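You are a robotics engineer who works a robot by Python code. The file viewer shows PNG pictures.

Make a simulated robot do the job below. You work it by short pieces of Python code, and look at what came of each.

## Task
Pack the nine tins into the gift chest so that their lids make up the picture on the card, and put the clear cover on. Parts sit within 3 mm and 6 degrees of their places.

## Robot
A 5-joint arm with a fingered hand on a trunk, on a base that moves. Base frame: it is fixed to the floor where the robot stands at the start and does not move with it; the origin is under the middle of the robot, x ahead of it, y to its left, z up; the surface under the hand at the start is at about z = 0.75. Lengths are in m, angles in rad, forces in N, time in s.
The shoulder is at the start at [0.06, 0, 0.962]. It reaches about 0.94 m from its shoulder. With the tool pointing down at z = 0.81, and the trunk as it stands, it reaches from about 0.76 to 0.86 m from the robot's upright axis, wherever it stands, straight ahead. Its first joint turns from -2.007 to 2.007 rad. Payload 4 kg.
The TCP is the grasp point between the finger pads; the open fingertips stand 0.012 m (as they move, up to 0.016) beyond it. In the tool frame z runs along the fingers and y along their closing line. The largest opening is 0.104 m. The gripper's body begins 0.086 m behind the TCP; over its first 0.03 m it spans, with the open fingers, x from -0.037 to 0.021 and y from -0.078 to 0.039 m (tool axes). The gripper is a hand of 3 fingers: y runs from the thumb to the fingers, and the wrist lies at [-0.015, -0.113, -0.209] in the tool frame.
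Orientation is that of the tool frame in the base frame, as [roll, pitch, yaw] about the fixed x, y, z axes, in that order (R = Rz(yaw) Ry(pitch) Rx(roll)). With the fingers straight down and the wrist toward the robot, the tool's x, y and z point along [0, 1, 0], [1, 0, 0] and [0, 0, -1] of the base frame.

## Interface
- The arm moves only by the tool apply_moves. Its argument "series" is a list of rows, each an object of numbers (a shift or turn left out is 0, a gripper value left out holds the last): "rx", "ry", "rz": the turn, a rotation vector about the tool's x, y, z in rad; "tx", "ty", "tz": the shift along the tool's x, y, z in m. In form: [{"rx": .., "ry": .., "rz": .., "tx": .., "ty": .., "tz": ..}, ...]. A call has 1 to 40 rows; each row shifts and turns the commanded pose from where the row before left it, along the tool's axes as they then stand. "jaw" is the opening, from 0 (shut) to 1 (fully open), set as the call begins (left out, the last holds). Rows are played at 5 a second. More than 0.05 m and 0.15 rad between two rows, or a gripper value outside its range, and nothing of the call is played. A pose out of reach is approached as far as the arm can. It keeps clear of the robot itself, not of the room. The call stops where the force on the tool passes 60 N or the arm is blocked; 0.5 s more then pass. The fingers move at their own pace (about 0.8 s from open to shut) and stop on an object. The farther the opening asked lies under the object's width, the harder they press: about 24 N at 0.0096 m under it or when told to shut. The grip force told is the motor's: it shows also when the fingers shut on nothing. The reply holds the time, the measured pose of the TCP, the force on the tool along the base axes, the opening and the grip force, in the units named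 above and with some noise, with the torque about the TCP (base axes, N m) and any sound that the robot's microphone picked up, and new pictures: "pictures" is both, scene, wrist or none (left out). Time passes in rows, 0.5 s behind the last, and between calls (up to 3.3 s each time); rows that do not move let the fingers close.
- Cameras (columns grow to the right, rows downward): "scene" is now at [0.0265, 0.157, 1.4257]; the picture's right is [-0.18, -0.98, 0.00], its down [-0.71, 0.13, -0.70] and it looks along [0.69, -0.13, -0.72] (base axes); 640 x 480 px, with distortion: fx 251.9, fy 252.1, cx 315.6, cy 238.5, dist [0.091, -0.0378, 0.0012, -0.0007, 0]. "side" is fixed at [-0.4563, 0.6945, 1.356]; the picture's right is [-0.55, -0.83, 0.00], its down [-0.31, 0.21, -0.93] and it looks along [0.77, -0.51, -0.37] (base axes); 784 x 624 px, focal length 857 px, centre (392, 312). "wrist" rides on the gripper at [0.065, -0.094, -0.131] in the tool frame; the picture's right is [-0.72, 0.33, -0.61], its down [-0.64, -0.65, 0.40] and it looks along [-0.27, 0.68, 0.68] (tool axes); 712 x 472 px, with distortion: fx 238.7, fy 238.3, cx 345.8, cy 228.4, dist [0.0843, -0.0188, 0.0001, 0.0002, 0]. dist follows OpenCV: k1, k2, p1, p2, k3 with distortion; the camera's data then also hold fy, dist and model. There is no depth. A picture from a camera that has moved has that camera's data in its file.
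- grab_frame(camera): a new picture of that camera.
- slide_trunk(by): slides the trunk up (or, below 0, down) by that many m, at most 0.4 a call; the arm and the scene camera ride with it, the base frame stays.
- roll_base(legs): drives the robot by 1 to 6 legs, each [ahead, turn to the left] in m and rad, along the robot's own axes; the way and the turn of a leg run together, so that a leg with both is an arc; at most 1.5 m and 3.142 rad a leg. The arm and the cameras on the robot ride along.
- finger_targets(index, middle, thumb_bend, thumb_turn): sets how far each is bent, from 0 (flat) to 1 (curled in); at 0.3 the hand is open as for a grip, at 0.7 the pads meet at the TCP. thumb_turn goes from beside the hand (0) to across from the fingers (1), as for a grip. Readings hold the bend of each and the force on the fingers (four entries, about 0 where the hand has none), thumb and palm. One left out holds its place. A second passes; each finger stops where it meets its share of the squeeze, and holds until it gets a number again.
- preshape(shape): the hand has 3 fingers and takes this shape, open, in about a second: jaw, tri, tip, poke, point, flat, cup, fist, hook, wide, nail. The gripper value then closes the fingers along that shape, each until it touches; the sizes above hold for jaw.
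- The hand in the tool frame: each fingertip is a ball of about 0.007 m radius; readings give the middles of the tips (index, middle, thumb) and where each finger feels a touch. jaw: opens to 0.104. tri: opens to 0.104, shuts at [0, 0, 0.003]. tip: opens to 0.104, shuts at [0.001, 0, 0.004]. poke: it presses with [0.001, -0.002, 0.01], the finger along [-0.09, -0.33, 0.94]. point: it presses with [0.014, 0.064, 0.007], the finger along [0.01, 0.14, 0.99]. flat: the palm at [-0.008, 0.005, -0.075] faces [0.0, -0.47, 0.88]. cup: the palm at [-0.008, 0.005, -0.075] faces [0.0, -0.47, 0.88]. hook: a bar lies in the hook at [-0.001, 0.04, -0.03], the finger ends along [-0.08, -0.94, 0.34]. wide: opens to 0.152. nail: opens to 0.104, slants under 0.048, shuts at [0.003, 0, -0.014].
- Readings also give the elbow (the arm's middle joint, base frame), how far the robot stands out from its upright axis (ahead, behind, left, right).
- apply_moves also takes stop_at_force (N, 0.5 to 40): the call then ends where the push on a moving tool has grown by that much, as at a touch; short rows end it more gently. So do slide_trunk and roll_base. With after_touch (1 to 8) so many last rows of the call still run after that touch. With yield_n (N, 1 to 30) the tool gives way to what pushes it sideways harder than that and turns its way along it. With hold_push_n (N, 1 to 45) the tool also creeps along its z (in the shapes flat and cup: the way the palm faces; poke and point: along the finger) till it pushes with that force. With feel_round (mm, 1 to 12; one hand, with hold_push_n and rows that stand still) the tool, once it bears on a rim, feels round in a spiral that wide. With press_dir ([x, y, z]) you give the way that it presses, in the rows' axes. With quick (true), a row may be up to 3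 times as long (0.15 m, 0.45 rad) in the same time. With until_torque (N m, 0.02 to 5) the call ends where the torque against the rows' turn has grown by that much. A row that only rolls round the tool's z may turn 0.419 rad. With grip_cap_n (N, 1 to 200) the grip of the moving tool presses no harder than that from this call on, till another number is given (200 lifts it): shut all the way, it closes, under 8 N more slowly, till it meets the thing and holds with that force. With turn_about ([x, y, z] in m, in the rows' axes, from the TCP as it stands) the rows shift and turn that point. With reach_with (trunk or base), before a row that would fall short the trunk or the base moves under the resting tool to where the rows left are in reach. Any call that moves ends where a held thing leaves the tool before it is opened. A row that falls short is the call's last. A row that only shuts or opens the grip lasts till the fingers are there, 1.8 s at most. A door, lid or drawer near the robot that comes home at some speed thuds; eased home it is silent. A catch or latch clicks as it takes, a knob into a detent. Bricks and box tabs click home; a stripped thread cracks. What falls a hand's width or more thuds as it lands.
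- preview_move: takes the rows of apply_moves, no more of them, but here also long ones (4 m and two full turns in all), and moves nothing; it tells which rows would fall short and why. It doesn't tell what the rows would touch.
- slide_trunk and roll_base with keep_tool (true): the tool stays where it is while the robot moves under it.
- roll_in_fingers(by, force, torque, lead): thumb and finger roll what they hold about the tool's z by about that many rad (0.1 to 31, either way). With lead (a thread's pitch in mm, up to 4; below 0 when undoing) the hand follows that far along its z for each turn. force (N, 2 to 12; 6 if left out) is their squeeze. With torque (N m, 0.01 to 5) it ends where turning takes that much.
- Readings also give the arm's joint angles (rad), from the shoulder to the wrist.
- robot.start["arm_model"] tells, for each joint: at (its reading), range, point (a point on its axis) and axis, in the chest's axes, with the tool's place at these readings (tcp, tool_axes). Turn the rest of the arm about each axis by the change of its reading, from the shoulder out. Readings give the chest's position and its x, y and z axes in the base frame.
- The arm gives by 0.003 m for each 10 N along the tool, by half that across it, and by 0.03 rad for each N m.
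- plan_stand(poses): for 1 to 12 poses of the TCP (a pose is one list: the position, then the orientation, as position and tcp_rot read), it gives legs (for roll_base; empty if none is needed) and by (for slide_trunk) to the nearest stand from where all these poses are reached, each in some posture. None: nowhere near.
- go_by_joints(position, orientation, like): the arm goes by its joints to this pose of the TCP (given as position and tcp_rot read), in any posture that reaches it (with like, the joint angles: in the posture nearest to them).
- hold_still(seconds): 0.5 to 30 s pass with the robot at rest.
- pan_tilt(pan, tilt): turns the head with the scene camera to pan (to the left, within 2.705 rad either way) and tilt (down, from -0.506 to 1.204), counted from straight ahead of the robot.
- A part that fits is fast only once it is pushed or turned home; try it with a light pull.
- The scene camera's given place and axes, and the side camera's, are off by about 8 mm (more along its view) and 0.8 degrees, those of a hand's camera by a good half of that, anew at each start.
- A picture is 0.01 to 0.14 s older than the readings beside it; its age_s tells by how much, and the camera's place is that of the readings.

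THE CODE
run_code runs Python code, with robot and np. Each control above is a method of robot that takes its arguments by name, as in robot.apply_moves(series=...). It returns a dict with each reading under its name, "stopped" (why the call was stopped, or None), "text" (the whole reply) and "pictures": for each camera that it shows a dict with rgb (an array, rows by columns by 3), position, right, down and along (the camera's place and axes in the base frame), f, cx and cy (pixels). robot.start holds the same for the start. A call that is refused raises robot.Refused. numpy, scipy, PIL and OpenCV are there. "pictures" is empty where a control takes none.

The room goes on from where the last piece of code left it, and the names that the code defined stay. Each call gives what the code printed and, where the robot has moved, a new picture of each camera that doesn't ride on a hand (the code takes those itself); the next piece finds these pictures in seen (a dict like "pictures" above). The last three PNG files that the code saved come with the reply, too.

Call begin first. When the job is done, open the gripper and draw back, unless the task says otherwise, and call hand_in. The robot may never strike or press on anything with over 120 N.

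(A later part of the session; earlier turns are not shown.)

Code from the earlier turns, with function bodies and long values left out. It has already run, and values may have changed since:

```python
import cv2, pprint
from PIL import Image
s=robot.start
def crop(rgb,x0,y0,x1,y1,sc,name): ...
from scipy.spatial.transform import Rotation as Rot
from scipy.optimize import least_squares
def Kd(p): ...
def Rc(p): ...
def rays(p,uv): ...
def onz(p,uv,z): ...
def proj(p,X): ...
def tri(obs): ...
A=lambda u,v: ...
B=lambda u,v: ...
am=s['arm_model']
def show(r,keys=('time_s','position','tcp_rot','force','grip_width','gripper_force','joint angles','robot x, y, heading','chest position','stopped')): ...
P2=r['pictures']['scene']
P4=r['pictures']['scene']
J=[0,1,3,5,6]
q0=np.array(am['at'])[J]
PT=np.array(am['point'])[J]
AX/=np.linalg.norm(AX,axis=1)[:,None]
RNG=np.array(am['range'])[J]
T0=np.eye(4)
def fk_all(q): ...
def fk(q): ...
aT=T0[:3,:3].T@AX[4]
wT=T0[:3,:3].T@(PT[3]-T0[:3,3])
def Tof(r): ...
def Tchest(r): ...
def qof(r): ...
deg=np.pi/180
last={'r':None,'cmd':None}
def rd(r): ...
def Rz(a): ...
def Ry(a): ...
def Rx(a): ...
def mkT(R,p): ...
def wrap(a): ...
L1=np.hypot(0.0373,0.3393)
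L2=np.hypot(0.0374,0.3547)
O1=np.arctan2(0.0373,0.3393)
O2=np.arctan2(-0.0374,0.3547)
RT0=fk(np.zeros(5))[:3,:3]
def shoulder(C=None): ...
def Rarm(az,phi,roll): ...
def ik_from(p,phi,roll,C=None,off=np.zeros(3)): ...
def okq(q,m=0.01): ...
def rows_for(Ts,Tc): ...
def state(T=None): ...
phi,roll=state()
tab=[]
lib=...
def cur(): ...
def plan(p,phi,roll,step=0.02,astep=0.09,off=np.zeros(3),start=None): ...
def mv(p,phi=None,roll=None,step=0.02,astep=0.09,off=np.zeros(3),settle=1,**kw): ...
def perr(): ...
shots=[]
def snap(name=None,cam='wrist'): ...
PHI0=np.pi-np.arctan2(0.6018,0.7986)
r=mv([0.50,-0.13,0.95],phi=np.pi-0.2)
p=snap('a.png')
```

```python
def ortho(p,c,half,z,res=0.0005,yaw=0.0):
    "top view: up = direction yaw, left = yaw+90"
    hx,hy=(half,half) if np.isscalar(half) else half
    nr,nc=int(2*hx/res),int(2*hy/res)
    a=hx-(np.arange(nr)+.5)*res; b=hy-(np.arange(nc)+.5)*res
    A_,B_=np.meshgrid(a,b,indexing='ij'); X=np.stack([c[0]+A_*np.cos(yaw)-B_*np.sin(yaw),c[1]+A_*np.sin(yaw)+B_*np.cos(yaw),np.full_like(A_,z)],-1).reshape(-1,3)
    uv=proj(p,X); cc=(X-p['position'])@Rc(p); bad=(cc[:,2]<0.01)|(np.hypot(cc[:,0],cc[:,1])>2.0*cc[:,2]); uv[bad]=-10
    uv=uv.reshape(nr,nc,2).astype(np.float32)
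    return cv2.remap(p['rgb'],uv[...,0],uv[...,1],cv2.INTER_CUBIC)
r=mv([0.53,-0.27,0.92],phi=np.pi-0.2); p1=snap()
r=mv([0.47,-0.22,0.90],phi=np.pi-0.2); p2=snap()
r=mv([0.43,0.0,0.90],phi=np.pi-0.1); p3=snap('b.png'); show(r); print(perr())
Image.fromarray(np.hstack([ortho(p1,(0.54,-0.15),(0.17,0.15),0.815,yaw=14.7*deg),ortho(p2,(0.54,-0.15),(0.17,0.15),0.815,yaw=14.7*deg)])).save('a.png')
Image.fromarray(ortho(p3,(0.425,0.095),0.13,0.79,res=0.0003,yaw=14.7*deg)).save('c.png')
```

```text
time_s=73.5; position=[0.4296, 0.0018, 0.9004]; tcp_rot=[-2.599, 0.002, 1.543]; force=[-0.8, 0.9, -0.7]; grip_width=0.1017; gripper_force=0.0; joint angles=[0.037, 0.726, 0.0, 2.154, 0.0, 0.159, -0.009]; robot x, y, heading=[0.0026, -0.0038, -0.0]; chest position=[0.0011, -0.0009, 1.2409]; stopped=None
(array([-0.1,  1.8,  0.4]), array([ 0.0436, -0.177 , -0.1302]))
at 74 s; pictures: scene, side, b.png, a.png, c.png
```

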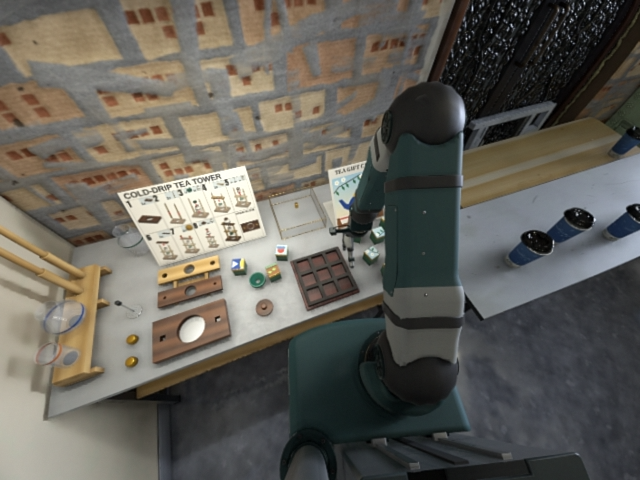

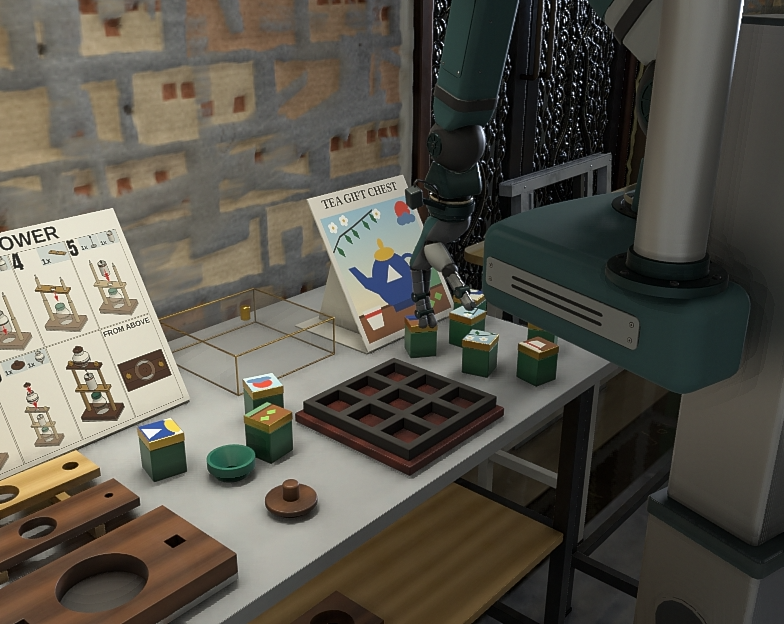

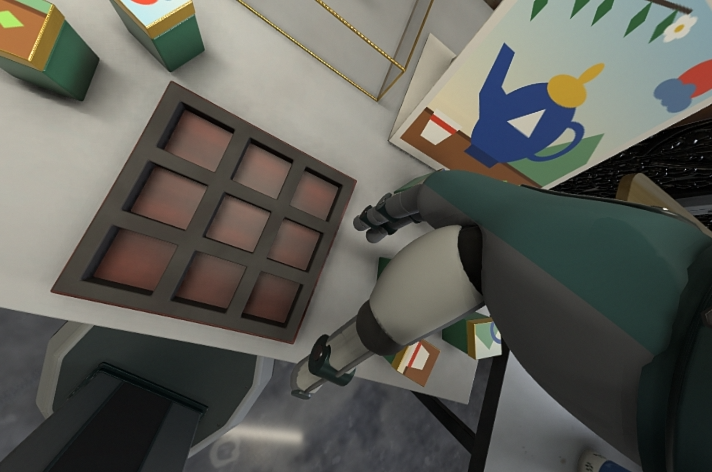

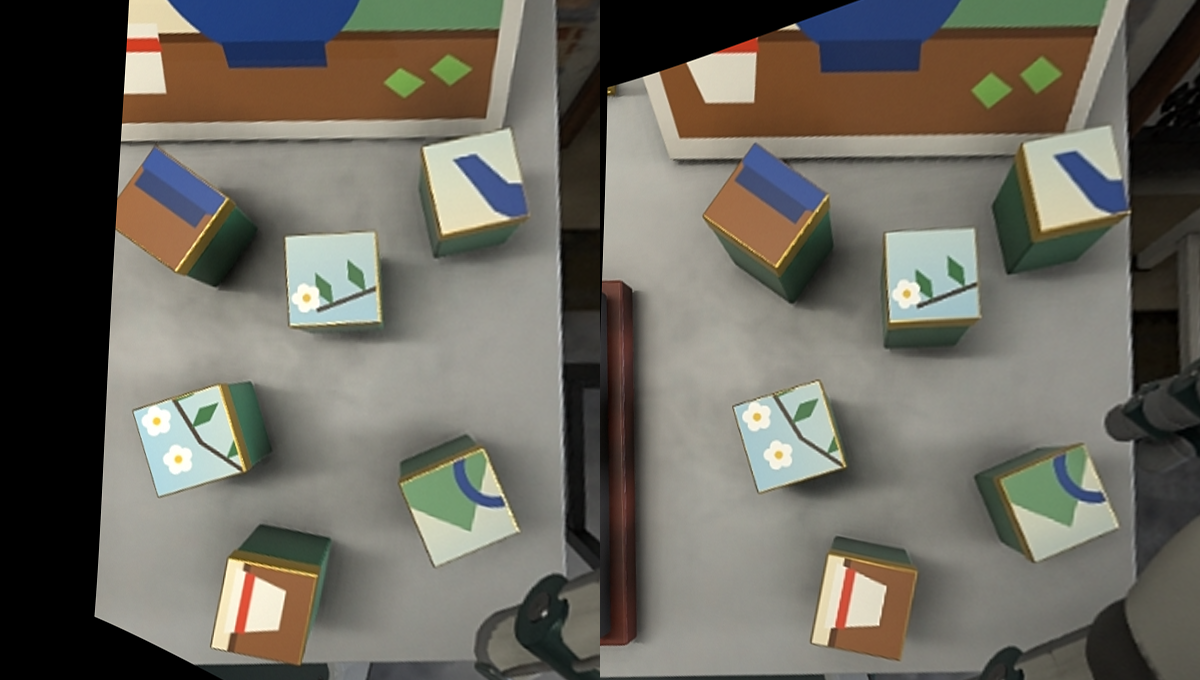

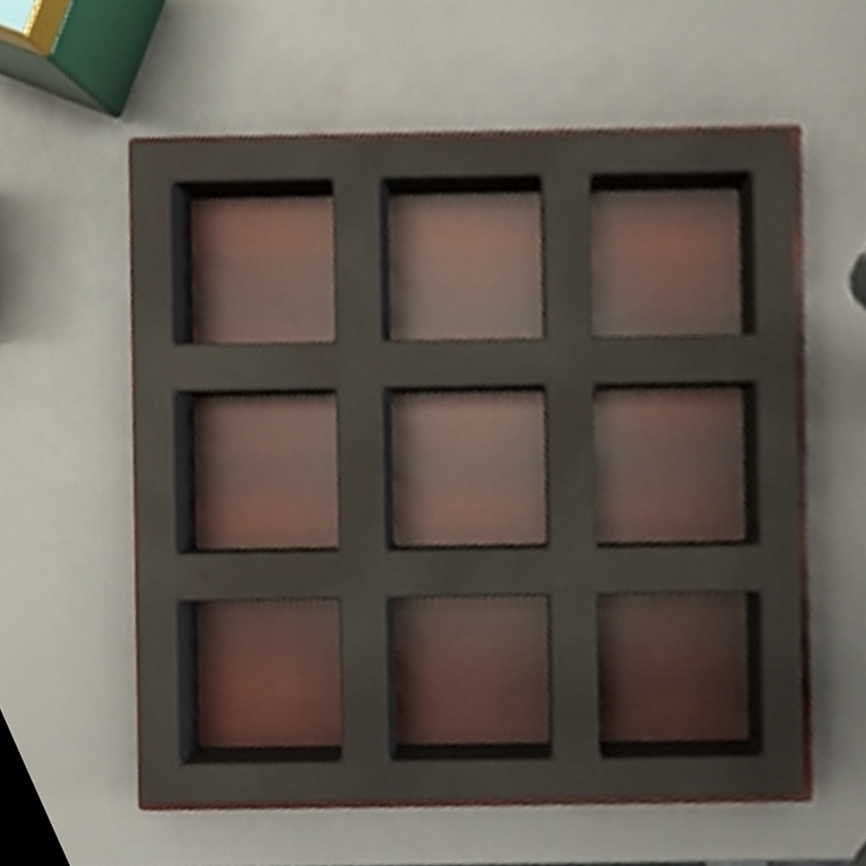

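```python
cal=[p3]
YAW=15.7*deg
def view_at(cxy,z,phi,roll):
    camoff=np.array([0.065,-0.094,-0.131])
    mv([cxy[0],cxy[1],z],phi,roll,off=camoff,astep=0.12); return snap()
for cxy,z,phi,roll in [((0.43,0.10),1.08,np.pi,0.8),((0.44,0.10),1.08,np.pi,1.6),((0.45,0.09),1.08,np.pi,2.6),((0.43,0.10),1.08,np.pi,-0.8),((0.44,0.09),1.08,np.pi,-1.6),((0.44,0.09),1.08,np.pi,-2.6)]:
    cal.append(view_at(cxy,z,phi,roll)); print(last['r']['position'],perr())
mv([0.43,0.05,0.92],np.pi,0,astep=0.12)
for cxy,z,phi,roll in [((0.36,0.13),1.02,PHI0,0),((0.40,0.15),1.0,PHI0+0.2,0)]:
    cal.append(view_at(cxy,z,phi,roll)); print(last['r']['position'],perr())
Image.fromarray(np.vstack([np.hstack([ortho(p,(0.425,0.095),0.125,0.79,res=0.0007,yaw=YAW) for p in cal[i:i+3]]) for i in (0,3,6)])).save('a.png')
mv([0.43,0.1,0.92],np.pi-0.2,0)
p4=view_at((0.48,0.31),1.07,np.pi-0.2,0)
Image.fromarray(ortho(p4,(0.47,0.31),(0.16,0.17),0.815,res=0.0004,yaw=YAW)).save('b.png')
Image.fromarray(p4['rgb']).save('c.png')
```

```text
[0.3838, 0.056, 0.9194] (array([0.3134, 1.5448, 0.5961]), array([-0.0511,  0.1191,  0.1052]))
[0.376, 0.0948, 0.9185] (array([ 0.7741,  1.2916, -0.3039]), array([ 0.005 , -0.0539,  0.1985]))
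[0.4012, 0.1338, 0.9187] (array([-0.0622,  0.6438, -0.1039]), array([-0.1358,  0.1112,  0.0135]))
[0.4833, 0.0602, 0.9201] (array([ 1.3765, -0.5345,  1.2961]), array([-0.0146,  0.0747, -0.1008]))
[0.5031, 0.1098, 0.9195] (array([0.8116, 0.8796, 0.6961]), array([-0.0888,  0.0859, -0.0395]))
[0.4497, 0.1546, 0.9209] (array([0.392 , 0.1703, 2.0961]), array([ 0.0508, -0.1158, -0.0759]))
[0.4644, 0.0822, 0.8895] (array([0.9564, 0.8173, 0.4877]), array([-0.242 ,  0.059 ,  0.1946]))
[0.4784, 0.1005, 0.8549] (array([0.5716, 0.8906, 1.9562]), array([-0.166 , -0.0504, -0.0475]))
at 107 s; pictures: scene, side, a.png, b.png, c.png
```

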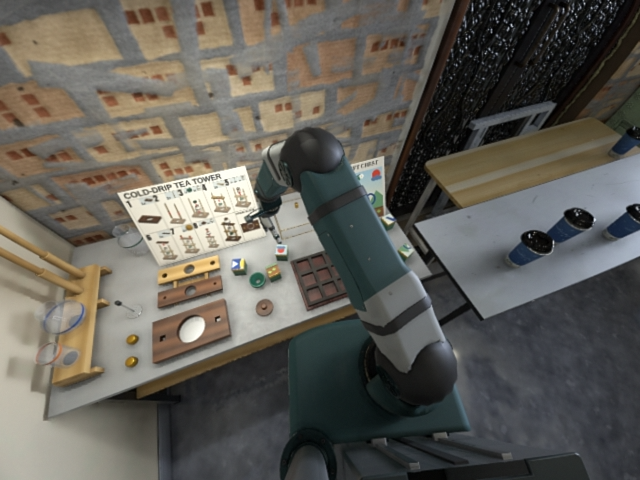

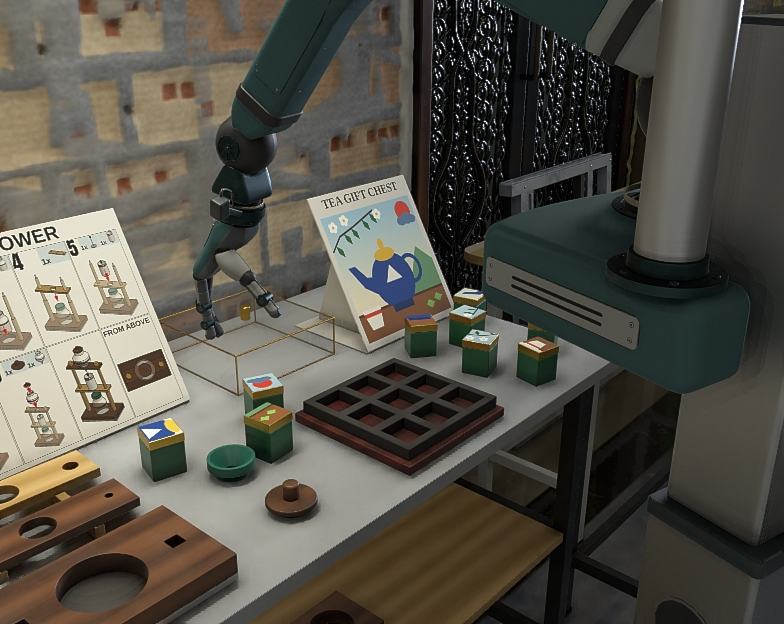

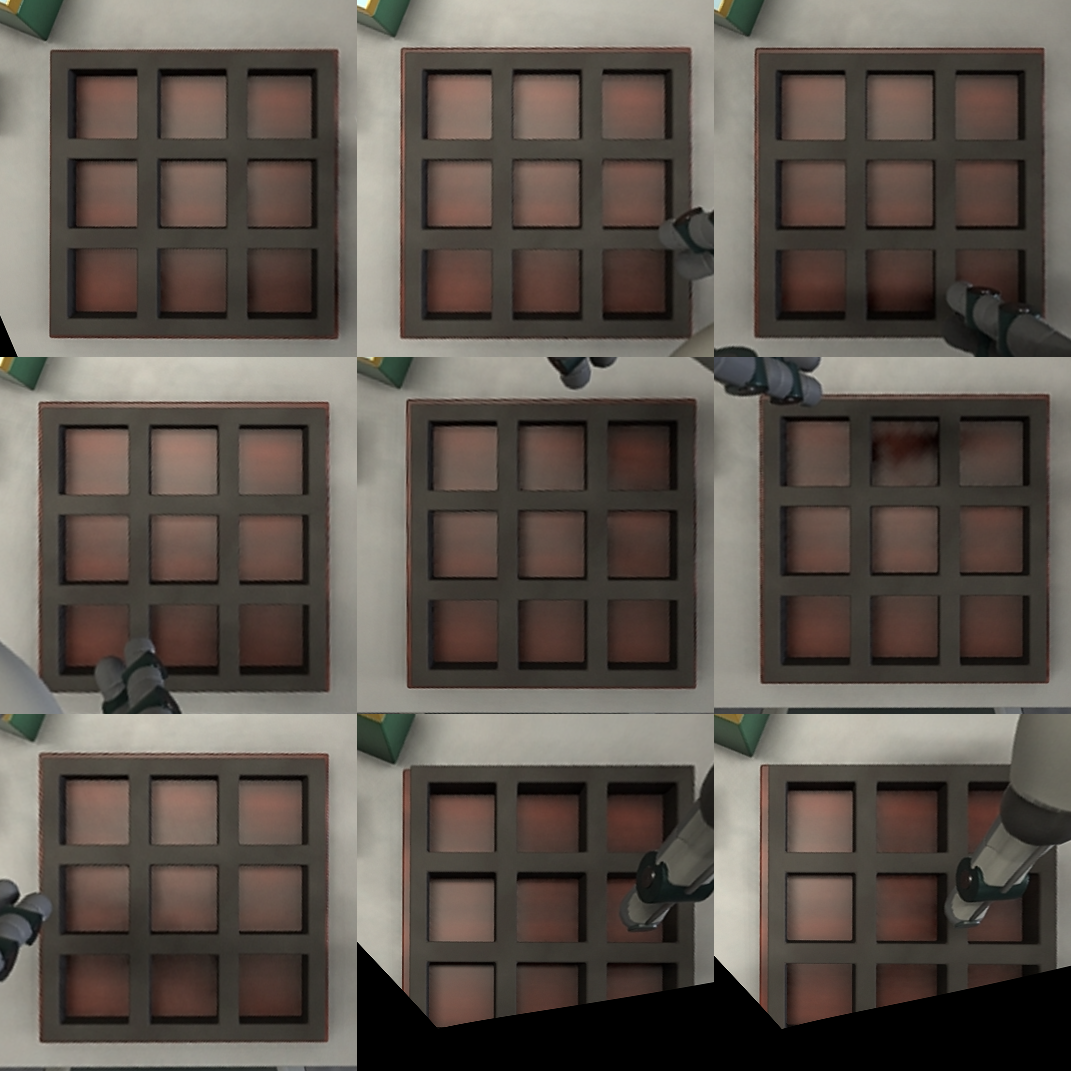

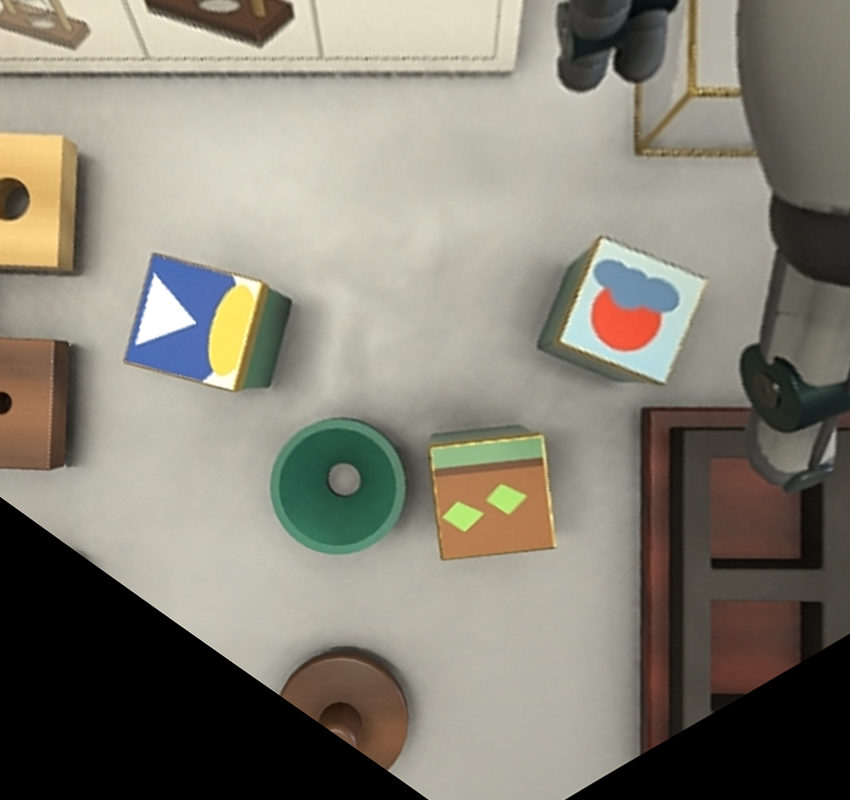

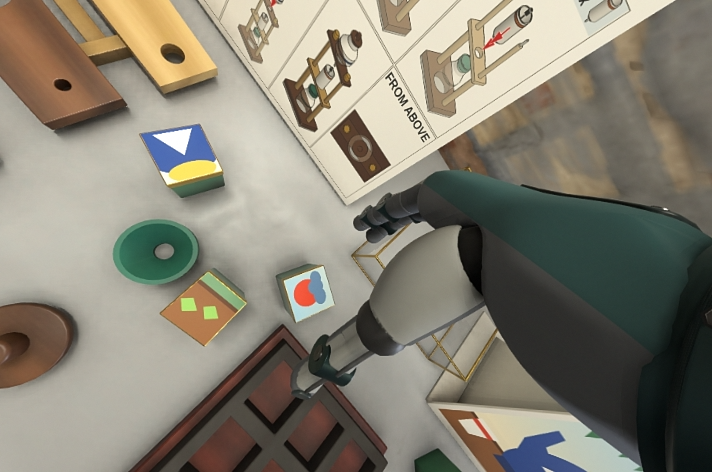

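```python
from scipy.ndimage import map_coordinates, gaussian_filter1d
def Tcam(p): return mkT(Rot.from_matrix(Rc(p)).as_matrix(),p['position'])
for p in cal[:3]: print((np.linalg.inv(Tof(p['r']))@Tcam(p))[:3].ravel())
def corr(p,x):
    T=Tcam(p)@mkT(Rot.from_rotvec(x[:3]).as_matrix(),x[3:6]); q=dict(p)
    q['position']=T[:3,3]; q['right'],q['down'],q['along']=T[:3,0],T[:3,1],T[:3,2]; return q
def samp(p,X):
    uv=proj(p,X); im=p['rgb'].astype(np.float32)
    ok=(uv[:,0]>3)&(uv[:,0]<im.shape[1]-4)&(uv[:,1]>3)&(uv[:,1]<im.shape[0]-4)
    return np.stack([map_coordinates(im[...,k],[uv[:,1],uv[:,0]],order=1,mode='nearest') for k in range(3)],-1),ok,uv
handmask=np.zeros((472,712),np.uint8)
cv2.fillPoly(handmask,[np.array([(345,215),(380,188),(435,163),(520,178),(712,215),(712,472),(590,472),(480,330),(400,358),(355,392),(305,408),(282,385),(305,335),(355,300),(375,265),(360,250)])],1)
def chest_edges(p,c,yaw,z,pitch,w,rng=0.003):
    out=[]; R=Rz(yaw)[:2,:2]; ts=np.arange(-rng-0.001,rng+0.001,0.0001)
    for i in (-1,0,1):
      for j in (-1,0,1):
        for ax in (0,1):
          for sg in (-1,1):
            for al in (-0.011,0.011):
              n=np.zeros(2); n[ax]=sg; t=np.zeros(2); t[1-ax]=1
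              base=np.array([i,j])*pitch+n*w/2+t*al
              ss=np.linspace(-0.007,0.007,15)
              L=base+ss[:,None,None]*t-ts[None,:,None]*n   # going into the pocket
              X=np.concatenate([L@R.T+c,np.full(L.shape[:2]+(1,),z)],-1).reshape(-1,3)
              v,ok,uv=samp(p,X)
              if not ok.all() or handmask[uv[:,1].astype(int),uv[:,0].astype(int)].any(): continue
              v=v.reshape(len(ss),len(ts),3).mean(0); g0=v[:8].mean(0); d=np.linalg.norm(v-g0,axis=1)
              k=np.argmax(d>14)
              if d.max()<20 or k<8: continue
              hi=d[k:k+16].max(); k=np.argmax(d>hi/2); f=(hi/2-d[k-1])/(d[k]-d[k-1]); tt=ts[k-1]+f*0.0001
              dark=v[min(k+6,len(v)-1)].sum()<g0.sum()
              out.append((i,j,ax,sg,proj(p,np.r_[(base-tt*n)@R.T+c,z])[0],dark,tt))
    return out
cen=[(194,193),(190,193),(186,194),(184.5,192),(195.5,187),(191,183),(184.5,185),(195.5,194),(196,194)]
E=[]
for p,(u,v) in zip(cal,cen):
    c=np.array([0.425,0.095])+Rz(YAW)[:2,:2]@np.array([(178.5-v)*0.0007,(178.5-u)*0.0007])
    e=chest_edges(p,c,YAW,0.79,0.0623,0.048); E.append(e); print(len(e),np.mean([a[-1] for a in e]),np.std([a[-1] for a in e]))
def res(x,E=E,views=cal):
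    out=[]
    for k,(p,e) in enumerate(zip(views,E)):
        q=corr(p,x[:6]); X=onz(q,[a[4] for a in e],x[8]); L=(X[:,:2]-x[6:8])@Rz(x[9])[:2,:2]
        out+= [ (L[m,a[2]]-(a[a[2]]*x[10]+a[3]*(x[11]/2+(x[12] if a[5] else -x[12]))))*1000 for m,a in enumerate(e)]
    return np.array(out)
x0=np.r_[np.zeros(6),0.42,0.085,0.79,YAW,0.062,0.048,0]
sol=least_squares(res,x0,loss='soft_l1',f_scale=0.4,x_scale=0.01); xc=sol.x; print(xc[:3]/deg,xc[3:6]*1000,xc[6:],xc[9]/deg,np.std(res(xc)),np.median(abs(res(xc))))
```

```text
[-0.7186 -0.6407 -0.2703  0.0652  0.3255 -0.6535  0.6834 -0.0938 -0.6145  0.4031  0.6782 -0.1324]
[-0.7195 -0.6407 -0.268   0.0651  0.3264 -0.6526  0.6838 -0.0946 -0.613   0.4046  0.6786 -0.1331]
[-0.7198 -0.6401 -0.2687  0.0647  0.3254 -0.653   0.6838 -0.0953 -0.6132  0.4047  0.6783 -0.1332]
68 -0.0006631368771174229 0.0010581845313794183
62 -0.0007506519013757846 0.000994467229115279
56 -0.0006822498216887207 0.000710094983349975
58 -0.0007523928698068591 0.0008061779769914518
62 -0.0006453837065941467 0.0007167686191506519
59 -0.0006706114047471349 0.0006045367779250109
64 -0.0005986076338437359 0.0006060751376982366
39 -0.0006104716541075285 0.0010060541738966288
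37 -0.0006888158809872341 0.0010400805130801446
[ 0.1708 -0.5436  0.4556] [-0.5004 -2.4098  4.3767] [0.42   0.0861 0.7932 0.2676 0.0612 0.0475 0.0003] 15.333388671057596 0.4555415091138688 0.25167423082096685
at 107 s; pictures: none, as the robot has not moved
```

```python
for it in range(2):
    E=[chest_edges(corr(p,xc),xc[6:8],xc[9],xc[8],xc[10],xc[11],rng=0.002) for p in cal]
    def res2(x):
        out=[]
        for k,(p,e) in enumerate(zip(cal,E)):
            d=x[13+6*k:19+6*k]
            q=corr(corr(p,x[:6]),d); X=onz(q,[a[4] for a in e],x[8]); L=(X[:,:2]-x[6:8])@Rz(x[9])[:2,:2]
            out+= [ (L[m,a[2]]-(a[a[2]]*x[10]+a[3]*(x[11]/2+(x[12] if a[5] else -x[12]))))*1000/0.25 for m,a in enumerate(e)]
            out+=list(d[:3]/0.0015)+list(d[3:]/0.0005)
        return np.array(out)
    sol=least_squares(res2,np.r_[xc[:13],np.zeros(6*len(cal))],loss='soft_l1',f_scale=1.0,x_scale=0.01); xc=sol.x
    print([len(e) for e in E]); print(xc[:3]/deg,xc[3:6]*1000,xc[6:13]*1000,xc[9]/deg,np.median(abs(sol.fun))*0.25)
print(xc[13:].reshape(-1,6)*1000)
cov=np.linalg.inv(sol.jac.T@sol.jac); print(np.sqrt(np.diag(cov))[:13]*1000)
XC=xc[:6].copy()
Image.fromarray(np.hstack([ortho(corr(p,XC),(0.54,-0.15),(0.17,0.15),0.817,yaw=xc[9]) for p in (p1,p2)])).save('a.png')
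for i in range(4):
    r=rd(robot.hold_still(seconds=0.5)); p=robot.grab_frame(camera='wrist')['pictures']['wrist']; print(r['position'],r['tcp_rot'],r['joint angles'],p['position'],p['along'])
```

```text
[65, 60, 55, 57, 62, 58, 65, 39, 39]
[ 0.1355 -0.4218  0.3633] [-1.5821 -2.6727  5.8687] [420.3445  86.4056 794.6068 269.0324  60.5263  46.9436   0.2958] 15.414420202457274 0.09650916436216433
[67, 60, 54, 57, 62, 57, 65, 40, 38]
[ 0.1348 -0.4232  0.4131] [-1.6064 -2.6052  5.9285] [420.3249  86.4196 794.4818 268.2392  60.5328  46.9446   0.3016] 15.36897488616456 0.09450657489558367
[[ 0.8786  0.2448 -0.1003 -0.3006 -0.5806 -0.2487]
 [ 0.3188 -0.3561  0.1949 -0.0219  0.2127  1.1956]
 [ 0.0159 -0.546   0.057   0.003  -0.0677 -0.1188]
 [-1.1805 -1.1726 -0.0252 -0.4363  0.4789  0.2597]
 [ 1.0562  1.5328  0.9055  0.1666 -0.3204 -0.3415]
 [ 0.0226  0.8173  0.1599 -0.0303 -0.3855 -0.2448]
 [-0.3479 -0.1273 -0.5942  0.0003 -0.1969 -0.6466]
 [-0.9554  0.5959 -0.6182  0.8409  0.5095  0.2994]
 [ 0.1012 -0.7546  0.0646  0.0476  0.3864  0.3507]]
[2.2573 1.3295 5.3349 0.6507 0.4089 1.4864 0.3412 0.3083 2.1316 5.5954 0.4779 0.372  0.0246]
[0.5354, 0.2668, 0.9102] [-2.696, 0.001, 2.06] [-0.482, 0.93, 0.0, 1.587, 0.0, 0.424, -0.005] [0.479  0.3111 1.0696] [ 0.4114 -0.088  -0.9071]
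[0.5354, 0.2668, 0.9102] [-2.696, 0.001, 2.06] [-0.482, 0.93, 0.0, 1.587, 0.0, 0.424, -0.005] [0.479  0.3111 1.0696] [ 0.4114 -0.0881 -0.9072]
[0.5354, 0.2668, 0.9102] [-2.696, 0.001, 2.06] [-0.482, 0.93, 0.0, 1.587, 0.0, 0.424, -0.005] [0.479  0.3112 1.0696] [ 0.4113 -0.0881 -0.9072]
[0.5354, 0.2668, 0.9102] [-2.696, 0.001, 2.06] [-0.482, 0.93, 0.0, 1.587, 0.0, 0.424, -0.005] [0.479  0.3112 1.0696] [ 0.4114 -0.0881 -0.9072]
at 109 s; pictures: scene, side, a.png
```

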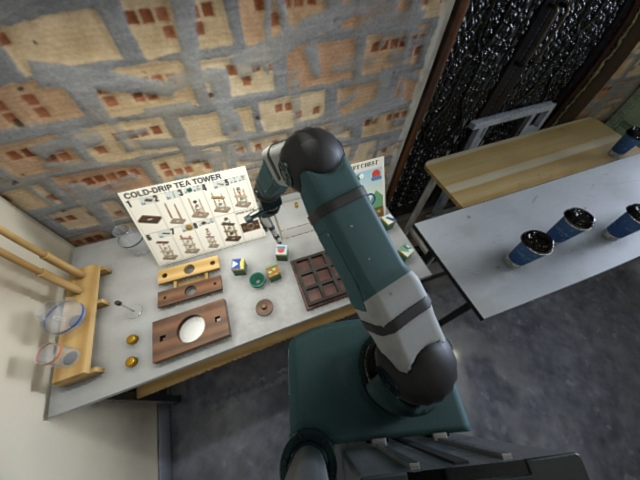

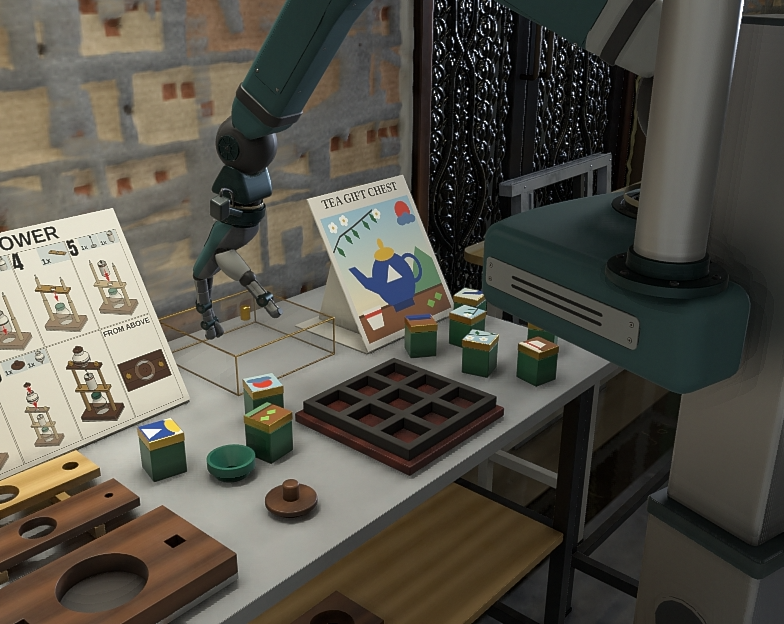

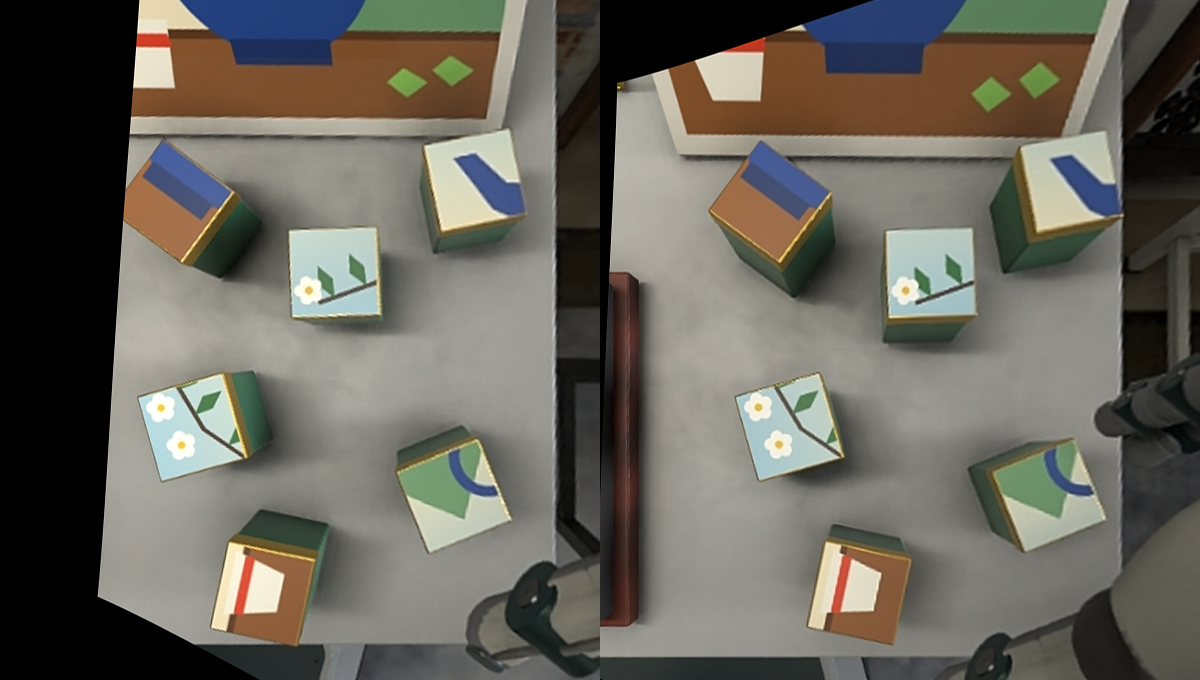

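```python
mv([0.48,0.2,0.95],np.pi-0.2,0)
for cxy,z,phi,roll in [((0.40,0.28),1.12,np.pi,1.2),((0.36,0.22),1.08,np.pi,0.9),((0.55,0.12),1.12,np.pi+0.15,0.0),((0.45,0.09),1.22,np.pi,0),((0.45,-0.08),1.10,np.pi,0),((0.45,-0.12),1.08,np.pi,-1.0),((0.33,0.0),1.07,np.pi-0.3,0),((0.31,0.09),1.05,PHI0,0),((0.42,0.09),1.02,np.pi-0.2,0)]:
    try: cal.append(view_at(cxy,z,phi,roll)); print(last['r']['position'])
    except RuntimeError as e: print(e)
def calib(xc,n=2):
  for it in range(n):
    xx=np.r_[xc,np.zeros(13+6*len(cal)-len(xc))]
    E=[chest_edges(corr(corr(p,xx[:6]),xx[13+6*k:19+6*k]),xx[6:8],xx[9],xx[8],xx[10],xx[11],rng=0.003 if it==0 else 0.002) for k,p in enumerate(cal)]
    def res2(x):
        out=[]
        for k,(p,e) in enumerate(zip(cal,E)):
            d=x[13+6*k:19+6*k]
            q=corr(corr(p,x[:6]),d); X=onz(q,[a[4] for a in e],x[8]); L=(X[:,:2]-x[6:8])@Rz(x[9])[:2,:2]
            out+= [ (L[m,a[2]]-(a[a[2]]*x[10]+a[3]*(x[11]/2+(x[12] if a[5] else -x[12]))))*1000/0.3 for m,a in enumerate(e)]
            out+=list(d[:3]/0.0015)+list(d[3:]/0.0005)
        return np.array(out)
    sol=least_squares(res2,xx,loss='soft_l1',f_scale=1.5,x_scale=0.01,max_nfev=30); xc=sol.x
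    print([len(e) for e in E]); print(xc[:3]/deg,xc[3:6]*1000,xc[6:13]*1000,xc[9]/deg,np.median(abs(sol.fun))*0.3)
  cov=np.linalg.inv(sol.jac.T@sol.jac); print(np.sqrt(np.diag(cov))[:13]*1000)
  return xc
xc=calib(xc); print(xc[13:].reshape(-1,6)*1000); XC=xc[:6].copy()
```

```text
[0.3593, 0.2309, 0.9611]
[0.3294, 0.1638, 0.9189]
[0.5273, 0.0549, 0.9619]
[0.4492, 0.0249, 1.0591]
[0.4202, -0.1394, 0.9392]
[0.4874, -0.1736, 0.9211]
[0.3526, -0.0758, 0.9163]
out of range at 0.3333333333333333: [ 0.1897  0.602   2.5669 -0.4425  0.    ]
[0.4511, 0.027, 0.8626]
[69, 61, 56, 58, 61, 59, 65, 39, 39, 15, 26, 68, 65, 50, 32, 66, 61]
[ 0.0059 -0.3526  0.6736] [-1.4194 -2.8276  4.7415] [419.8382  86.6145 793.5101 262.9053  61.0207  47.3461   0.3099] 15.063364369860093 0.1160349052607406
[66, 61, 54, 57, 62, 58, 64, 39, 40, 16, 28, 67, 64, 51, 31, 66, 59]
[ 0.0064 -0.3621  0.6774] [-1.3925 -2.8258  4.7826] [419.836   86.628  793.4517 262.8718  61.0343  47.3706   0.3032] 15.06144698953566 0.11349554471470555
[1.0407 0.8717 1.7264 0.4363 0.3165 0.8992 0.2277 0.2235 0.982  1.7932 0.1028 0.0829 0.0191]
[[ 0.4744 -0.4533 -0.1241 -0.5626 -0.172  -0.3643]
 [-0.2516 -1.0155  0.2985 -0.2832  0.4599  0.9071]
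 [-0.4369 -1.0056  0.1897 -0.0829  0.2091 -0.2681]
 [-1.626  -1.5209  0.0529 -0.3499  0.5027  0.2288]
 [ 1.2648  0.3295  1.2596 -0.0156 -0.4672 -0.5621]
 [ 0.3799  0.1334  0.4884 -0.0732 -0.5285 -0.4823]
 [-0.0967 -0.2918 -0.2449  0.0866 -0.2312 -0.7557]
 [-0.9709  0.7944 -0.6089  0.5393  0.3843  0.2064]
 [ 0.3473 -1.0494  0.5899 -0.2616  0.1181  0.5624]
 [-0.2228  0.6811  1.4599  0.2682  0.0013  0.12  ]
 [ 1.1042 -0.1163 -2.4914  0.4583 -0.4834  0.4872]
 [ 0.0208  1.4033 -0.5853  0.342   0.4565 -0.2242]
 [-0.2443  0.5051 -1.8329  0.1242  0.069   0.4664]
 [ 1.0419  1.8391 -0.679   0.276  -0.0801 -0.1356]
 [-0.9526  1.5218 -1.2534  0.3416  0.5901  0.1516]
 [-0.6042 -1.2198  1.3742 -0.2908 -0.3151 -0.4455]
 [ 0.7015 -0.2516  1.5474 -0.5622 -0.4726  0.1872]]
at 134 s; pictures: scene, side
```

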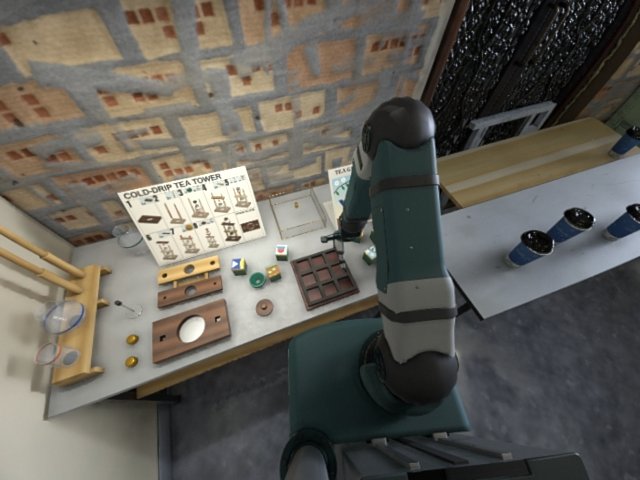

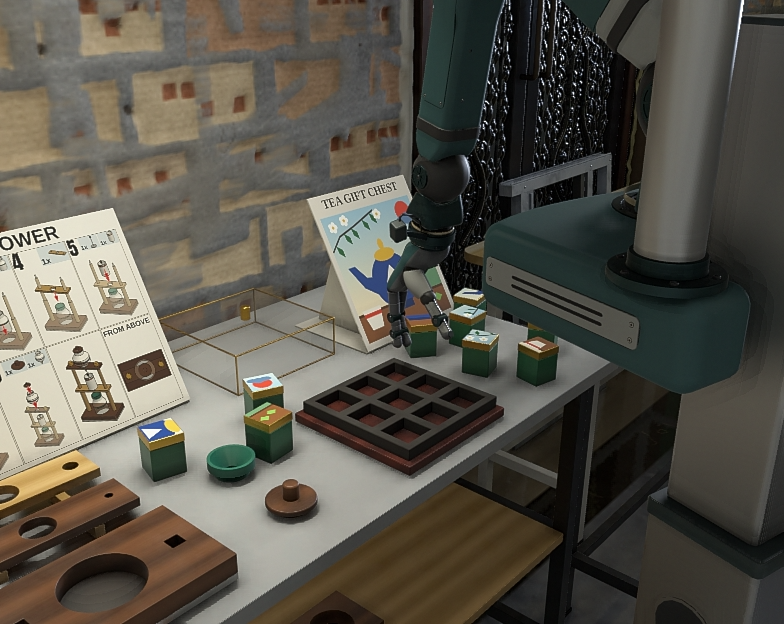

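```python
CH=dict(c=xc[6:8].copy(),z=xc[8],yaw=xc[9],pitch=xc[10],w=xc[11])
YAW=CH['yaw']
def C(p): return corr(p,XC)
def o2w(u,v,c,half,res,yaw):
    hx,hy=(half,half) if np.isscalar(half) else half
    return np.array(c)+Rz(yaw)[:2,:2]@np.array([hx-(v+.5)*res,hy-(u+.5)*res])
f=lambda u,v:o2w(u,v,(0.54,-0.15),(0.17,0.15),0.0005,15.37*deg)
g=lambda u,v:o2w(u,v,(0.47,0.31),(0.16,0.17),0.0004,15.7*deg)
# yaw: direction of the picture's up, from the chest's up
tins={'foot':[f(172,200),-37],'spout':[f(474,181),11],'branch':[f(335,273),181],'flow':[f(191,426),106],'cup':[f(262,589),80],'handle':[f(454,495),203],
 'pot':[g(196,322)+[-0.003,-0.005],-106],'sun':[g(632,310)+[-0.003,-0.005],158],'leaf':[g(492,496)+[-0.003,-0.005],7]}
tins={k:dict(c=v[0],yaw=YAW+v[1]*deg) for k,v in tins.items()}
def vis(p,c,z=0.815,h=0.026):
    X=np.array([[c[0]+a*h,c[1]+b*h,z] for a in(-1,0,1) for b in(-1,0,1)]); uv=proj(p,X); cc=(X-p['position'])@Rc(p)
    if (cc[:,2]<0.02).any() or (np.hypot(cc[:,0],cc[:,1])>2*cc[:,2]).any() or uv.min()<2 or uv[:,0].max()>709 or uv[:,1].max()>469: return False
    return not handmask[uv[:,1].astype(int),uv[:,0].astype(int)].any()
rowsI=[]
for k in ('flow','leaf','sun'):
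    t=tins[k]; vs=[p for p in shots if vis(C(p),t['c'])]; print(k,t,len(vs))
    for z in np.arange(0.810,0.824,0.001):
        I=np.array([ortho(C(p),t['c'],0.018,z,res=0.0005,yaw=t['yaw']).astype(float) for p in vs]); I=I/I.mean((1,2),keepdims=True); print(round(z,3),round(np.mean(np.abs(I-I.mean(0))),4),end='; ')
    print()
    vs=vs[::max(1,len(vs)//5)][:5]
    row=[ortho(C(p),t['c'],0.04,0.816,res=0.0003,yaw=t['yaw']) for p in vs]; row+=[row[0]*0]*(5-len(row)); rowsI.append(np.hstack(row))
Image.fromarray(np.vstack(rowsI)).save('a.png')
```

```text
flow {'c': array([ 0.4839, -0.1092]), 'yaw': np.float64(2.1129208471959746)} 8
0.81 0.1436; 0.811 0.1327; 0.812 0.1209; 0.813 0.11; 0.814 0.101; 0.815 0.0909; 0.816 0.0788; 0.817 0.064; 0.818 0.0533; 0.819 0.0549; 0.82 0.0634; 0.821 0.0772; 0.822 0.0903; 0.823 0.1014; 
leaf {'c': array([0.4371, 0.2686]), 'yaw': np.float64(0.3850448877215883)} 8
0.81 0.1208; 0.811 0.1166; 0.812 0.1128; 0.813 0.1093; 0.814 0.1055; 0.815 0.1009; 0.816 0.0966; 0.817 0.0932; 0.818 0.0929; 0.819 0.0957; 0.82 0.0997; 0.821 0.1033; 0.822 0.1068; 0.823 0.11; 
sun {'c': array([0.5239, 0.2348]), 'yaw': np.float64(3.020492058233026)} 9
0.81 0.145; 0.811 0.1339; 0.812 0.1227; 0.813 0.1117; 0.814 0.1011; 0.815 0.0914; 0.816 0.0831; 0.817 0.0763; 0.818 0.0714; 0.819 0.07; 0.82 0.0731; 0.821 0.0789; 0.822 0.0858; 0.823 0.0934;
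at 134 s; pictures: a.png
```

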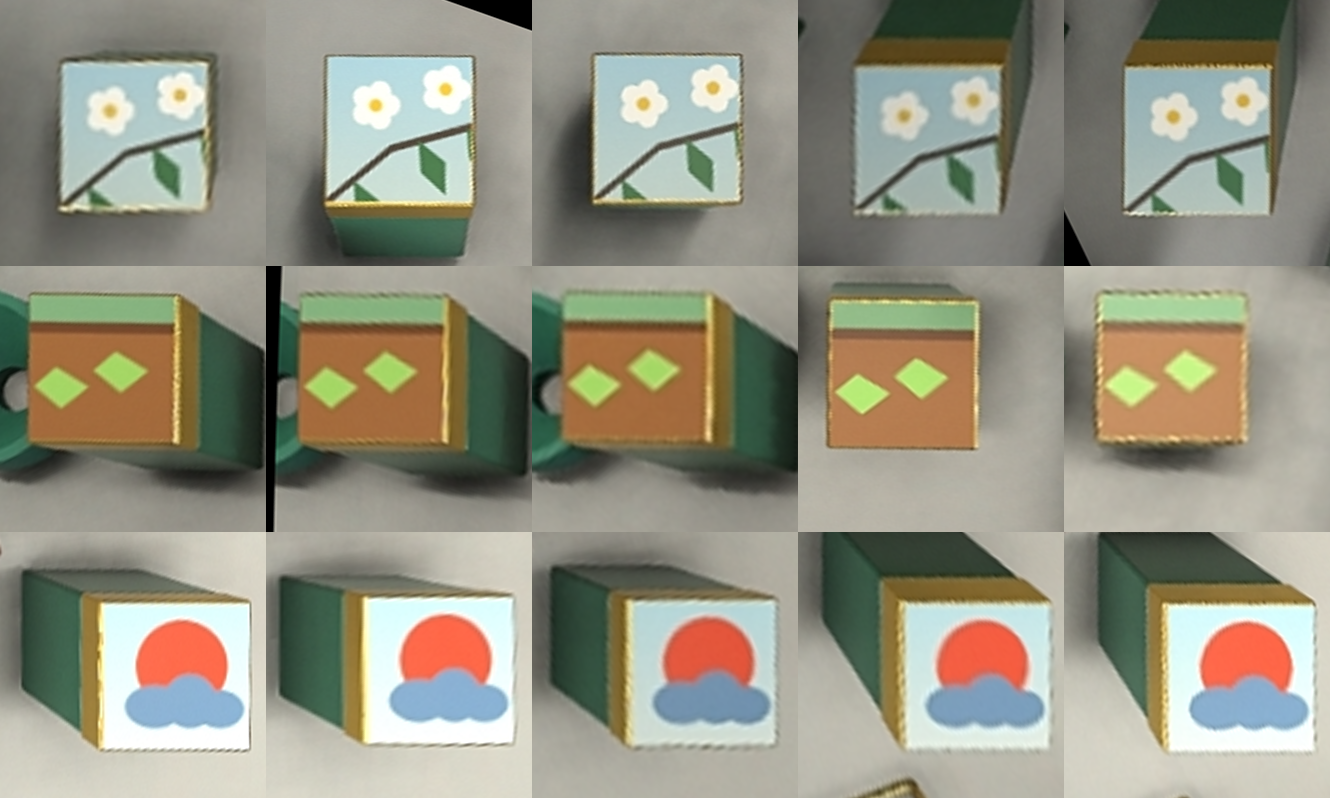

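```python
ZL=0.8183
def lid_fit(p,c,yaw,z=ZL,w=0.0440,rng=0.003,iters=3):
    c=np.array(c,float)
    for it in range(iters):
        ts=np.arange(-rng,rng,0.0001); A_=[];b_=[]
        R=Rz(yaw)[:2,:2]
        for ax in (0,1):
            for sg in (-1,1):
                n=np.zeros(2); n[ax]=sg; t=np.zeros(2); t[1-ax]=1
                for al in np.linspace(-0.017,0.017,12):
                    ss=np.linspace(-0.0015,0.0015,5); L=n*w/2+t*al+ss[:,None,None]*t+ts[None,:,None]*n
                    X=np.concatenate([L@R.T+c,np.full(L.shape[:2]+(1,),z)],-1).reshape(-1,3)
                    v,ok,uv=samp(p,X); v=v.reshape(5,len(ts),3).mean(0)
                    g_=np.linalg.norm(gaussian_filter1d(v,2,axis=0,order=1),axis=1)
                    k=np.argmax(g_)
                    if 2<k<len(ts)-3:
                        P_=n*w/2+t*al; A_.append([n[0],n[1],-P_[1]*n[0]+P_[0]*n[1],0.5]); b_.append(ts[k])
        A_=np.array(A_); b_=np.array(b_)
        d=least_squares(lambda d:(A_@d-b_)*1000,np.zeros(4),loss='cauchy',f_scale=0.3,x_scale=[1e-3,1e-3,1e-2,1e-3]).x
        c=c+R@d[:2]; yaw+=d[2]; w+=d[3]; rng=0.002
    return c,yaw,w
ims=[]
for k,t in tins.items():
    vs=[C(p) for p in shots if vis(C(p),t['c'])]
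    vs.sort(key=lambda p:np.linalg.norm(p['position'][:2]-t['c'])+0.5*p['position'][2])
    out=[lid_fit(p,t['c'],t['yaw'],rng=0.004) for p in vs[:3]]
    print(k,[(o[0],round((o[1]-YAW)/deg,1),round(o[2]*1000,1)) for o in out])
    t['c'],t['yaw']=out[0][:2]; t['tpl']=ortho(vs[0],t['c'],0.025,ZL,res=0.00025,yaw=t['yaw'])
order=[['flow','branch','sun'],['spout','pot','handle'],['cup','foot','leaf']]
M=np.vstack([np.hstack([tins[k]['tpl'] for k in row]) for row in order])
# the card, straightened
card=s['pictures']['side']['rgb']; src=np.float32([B(500,148),B(722,88),B(828,365),B(626,457)])
H=cv2.getPerspectiveTransform(src,np.float32([(0,0),(600,0),(600,600),(0,600)]))
Image.fromarray(np.hstack([M,cv2.warpPerspective(card,H,(600,600),flags=cv2.INTER_CUBIC)])).save('a.png')
S=shoulder()
for k,t in tins.items():
    az=np.arctan2(*(t['c']-S[:2])[::-1]); print(k,'r',np.linalg.norm(t['c']-S[:2]).round(3),'az',round(az/deg,1),'yaw-az',round(wrap(t['yaw']-az)/deg,1))
def pocket(k):
    i=[k in row for row in order].index(True); j=order[i].index(k)
    return CH['c']+Rz(CH['yaw'])[:2,:2]@np.array([1-i,1-j])*CH['pitch']
for k in tins:
    az=np.arctan2(*(pocket(k)-S[:2])[::-1]); print(k,pocket(k),round(wrap(YAW-az)/deg,1))
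```

```text
foot [(array([ 0.5908, -0.0702]), np.float64(-36.4), np.float64(44.8)), (array([ 0.5899, -0.0695]), np.float64(-36.7), np.float64(44.3)), (array([ 0.5899, -0.0694]), np.float64(-36.8), np.float64(44.7))]
spout [(array([ 0.6402, -0.2136]), np.float64(11.1), np.float64(43.4)), (array([ 0.6389, -0.2121]), np.float64(11.3), np.float64(43.2)), (array([ 0.6386, -0.2126]), np.float64(11.4), np.float64(43.8))]
branch [(array([ 0.5774, -0.1578]), np.float64(182.3), np.float64(44.0)), (array([ 0.5764, -0.1562]), np.float64(182.2), np.float64(43.5)), (array([ 0.576 , -0.1564]), np.float64(182.1), np.float64(43.9))]
flow [(array([ 0.4836, -0.1081]), np.float64(105.9), np.float64(43.5)), (array([ 0.4833, -0.1081]), np.float64(106.2), np.float64(43.5)), (array([ 0.4832, -0.1083]), np.float64(106.2), np.float64(43.6))]
cup [(array([ 0.4124, -0.1637]), np.float64(77.9), np.float64(43.9)), (array([ 0.412 , -0.1641]), np.float64(78.4), np.float64(44.4)), (array([ 0.4128, -0.1655]), np.float64(78.4), np.float64(44.7))]
handle [(array([ 0.4852, -0.2443]), np.float64(202.2), np.float64(43.9)), (array([ 0.4847, -0.2419]), np.float64(202.6), np.float64(43.7))]
pot [(array([0.477 , 0.3996]), np.float64(-102.8), np.float64(44.6)), (array([0.4739, 0.3989]), np.float64(-106.9), np.float64(52.1)), (array([0.4743, 0.3985]), np.float64(-106.4), np.float64(50.8))]
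sun [(array([0.5262, 0.2339]), np.float64(158.6), np.float64(43.5)), (array([0.5252, 0.2308]), np.float64(158.2), np.float64(43.3)), (array([0.5253, 0.2342]), np.float64(157.8), np.float64(43.3))]
leaf [(array([0.4369, 0.2709]), np.float64(5.5), np.float64(44.3)), (array([0.4361, 0.2719]), np.float64(5.8), np.float64(42.3)), (array([0.4357, 0.2704]), np.float64(8.0), np.float64(45.8))]
foot r 0.534 az -7.4 yaw-az -13.9
spout r 0.617 az -20.1 yaw-az 46.3
branch r 0.539 az -16.9 yaw-az -145.7
flow r 0.436 az -14.2 yaw-az 135.1
cup r 0.387 az -24.8 yaw-az 117.7
handle r 0.489 az -29.8 yaw-az -113.0
pot r 0.578 az 43.9 yaw-az -131.6
sun r 0.521 az 26.8 yaw-az 146.8
leaf r 0.464 az 35.9 yaw-az -15.4
foot [0.3609 0.0708] 1.5
spout [0.404  0.1456] -8.1
branch [0.4788 0.1025] 1.1
flow [0.4629 0.1614] -7.0
cup [0.345  0.1297] -9.7
handle [0.4357 0.0277] 10.6
pot [0.4198 0.0866] 1.3
sun [0.4946 0.0436] 9.2
leaf [0.3768 0.0118] 12.7
at 134 s; pictures: a.png
```

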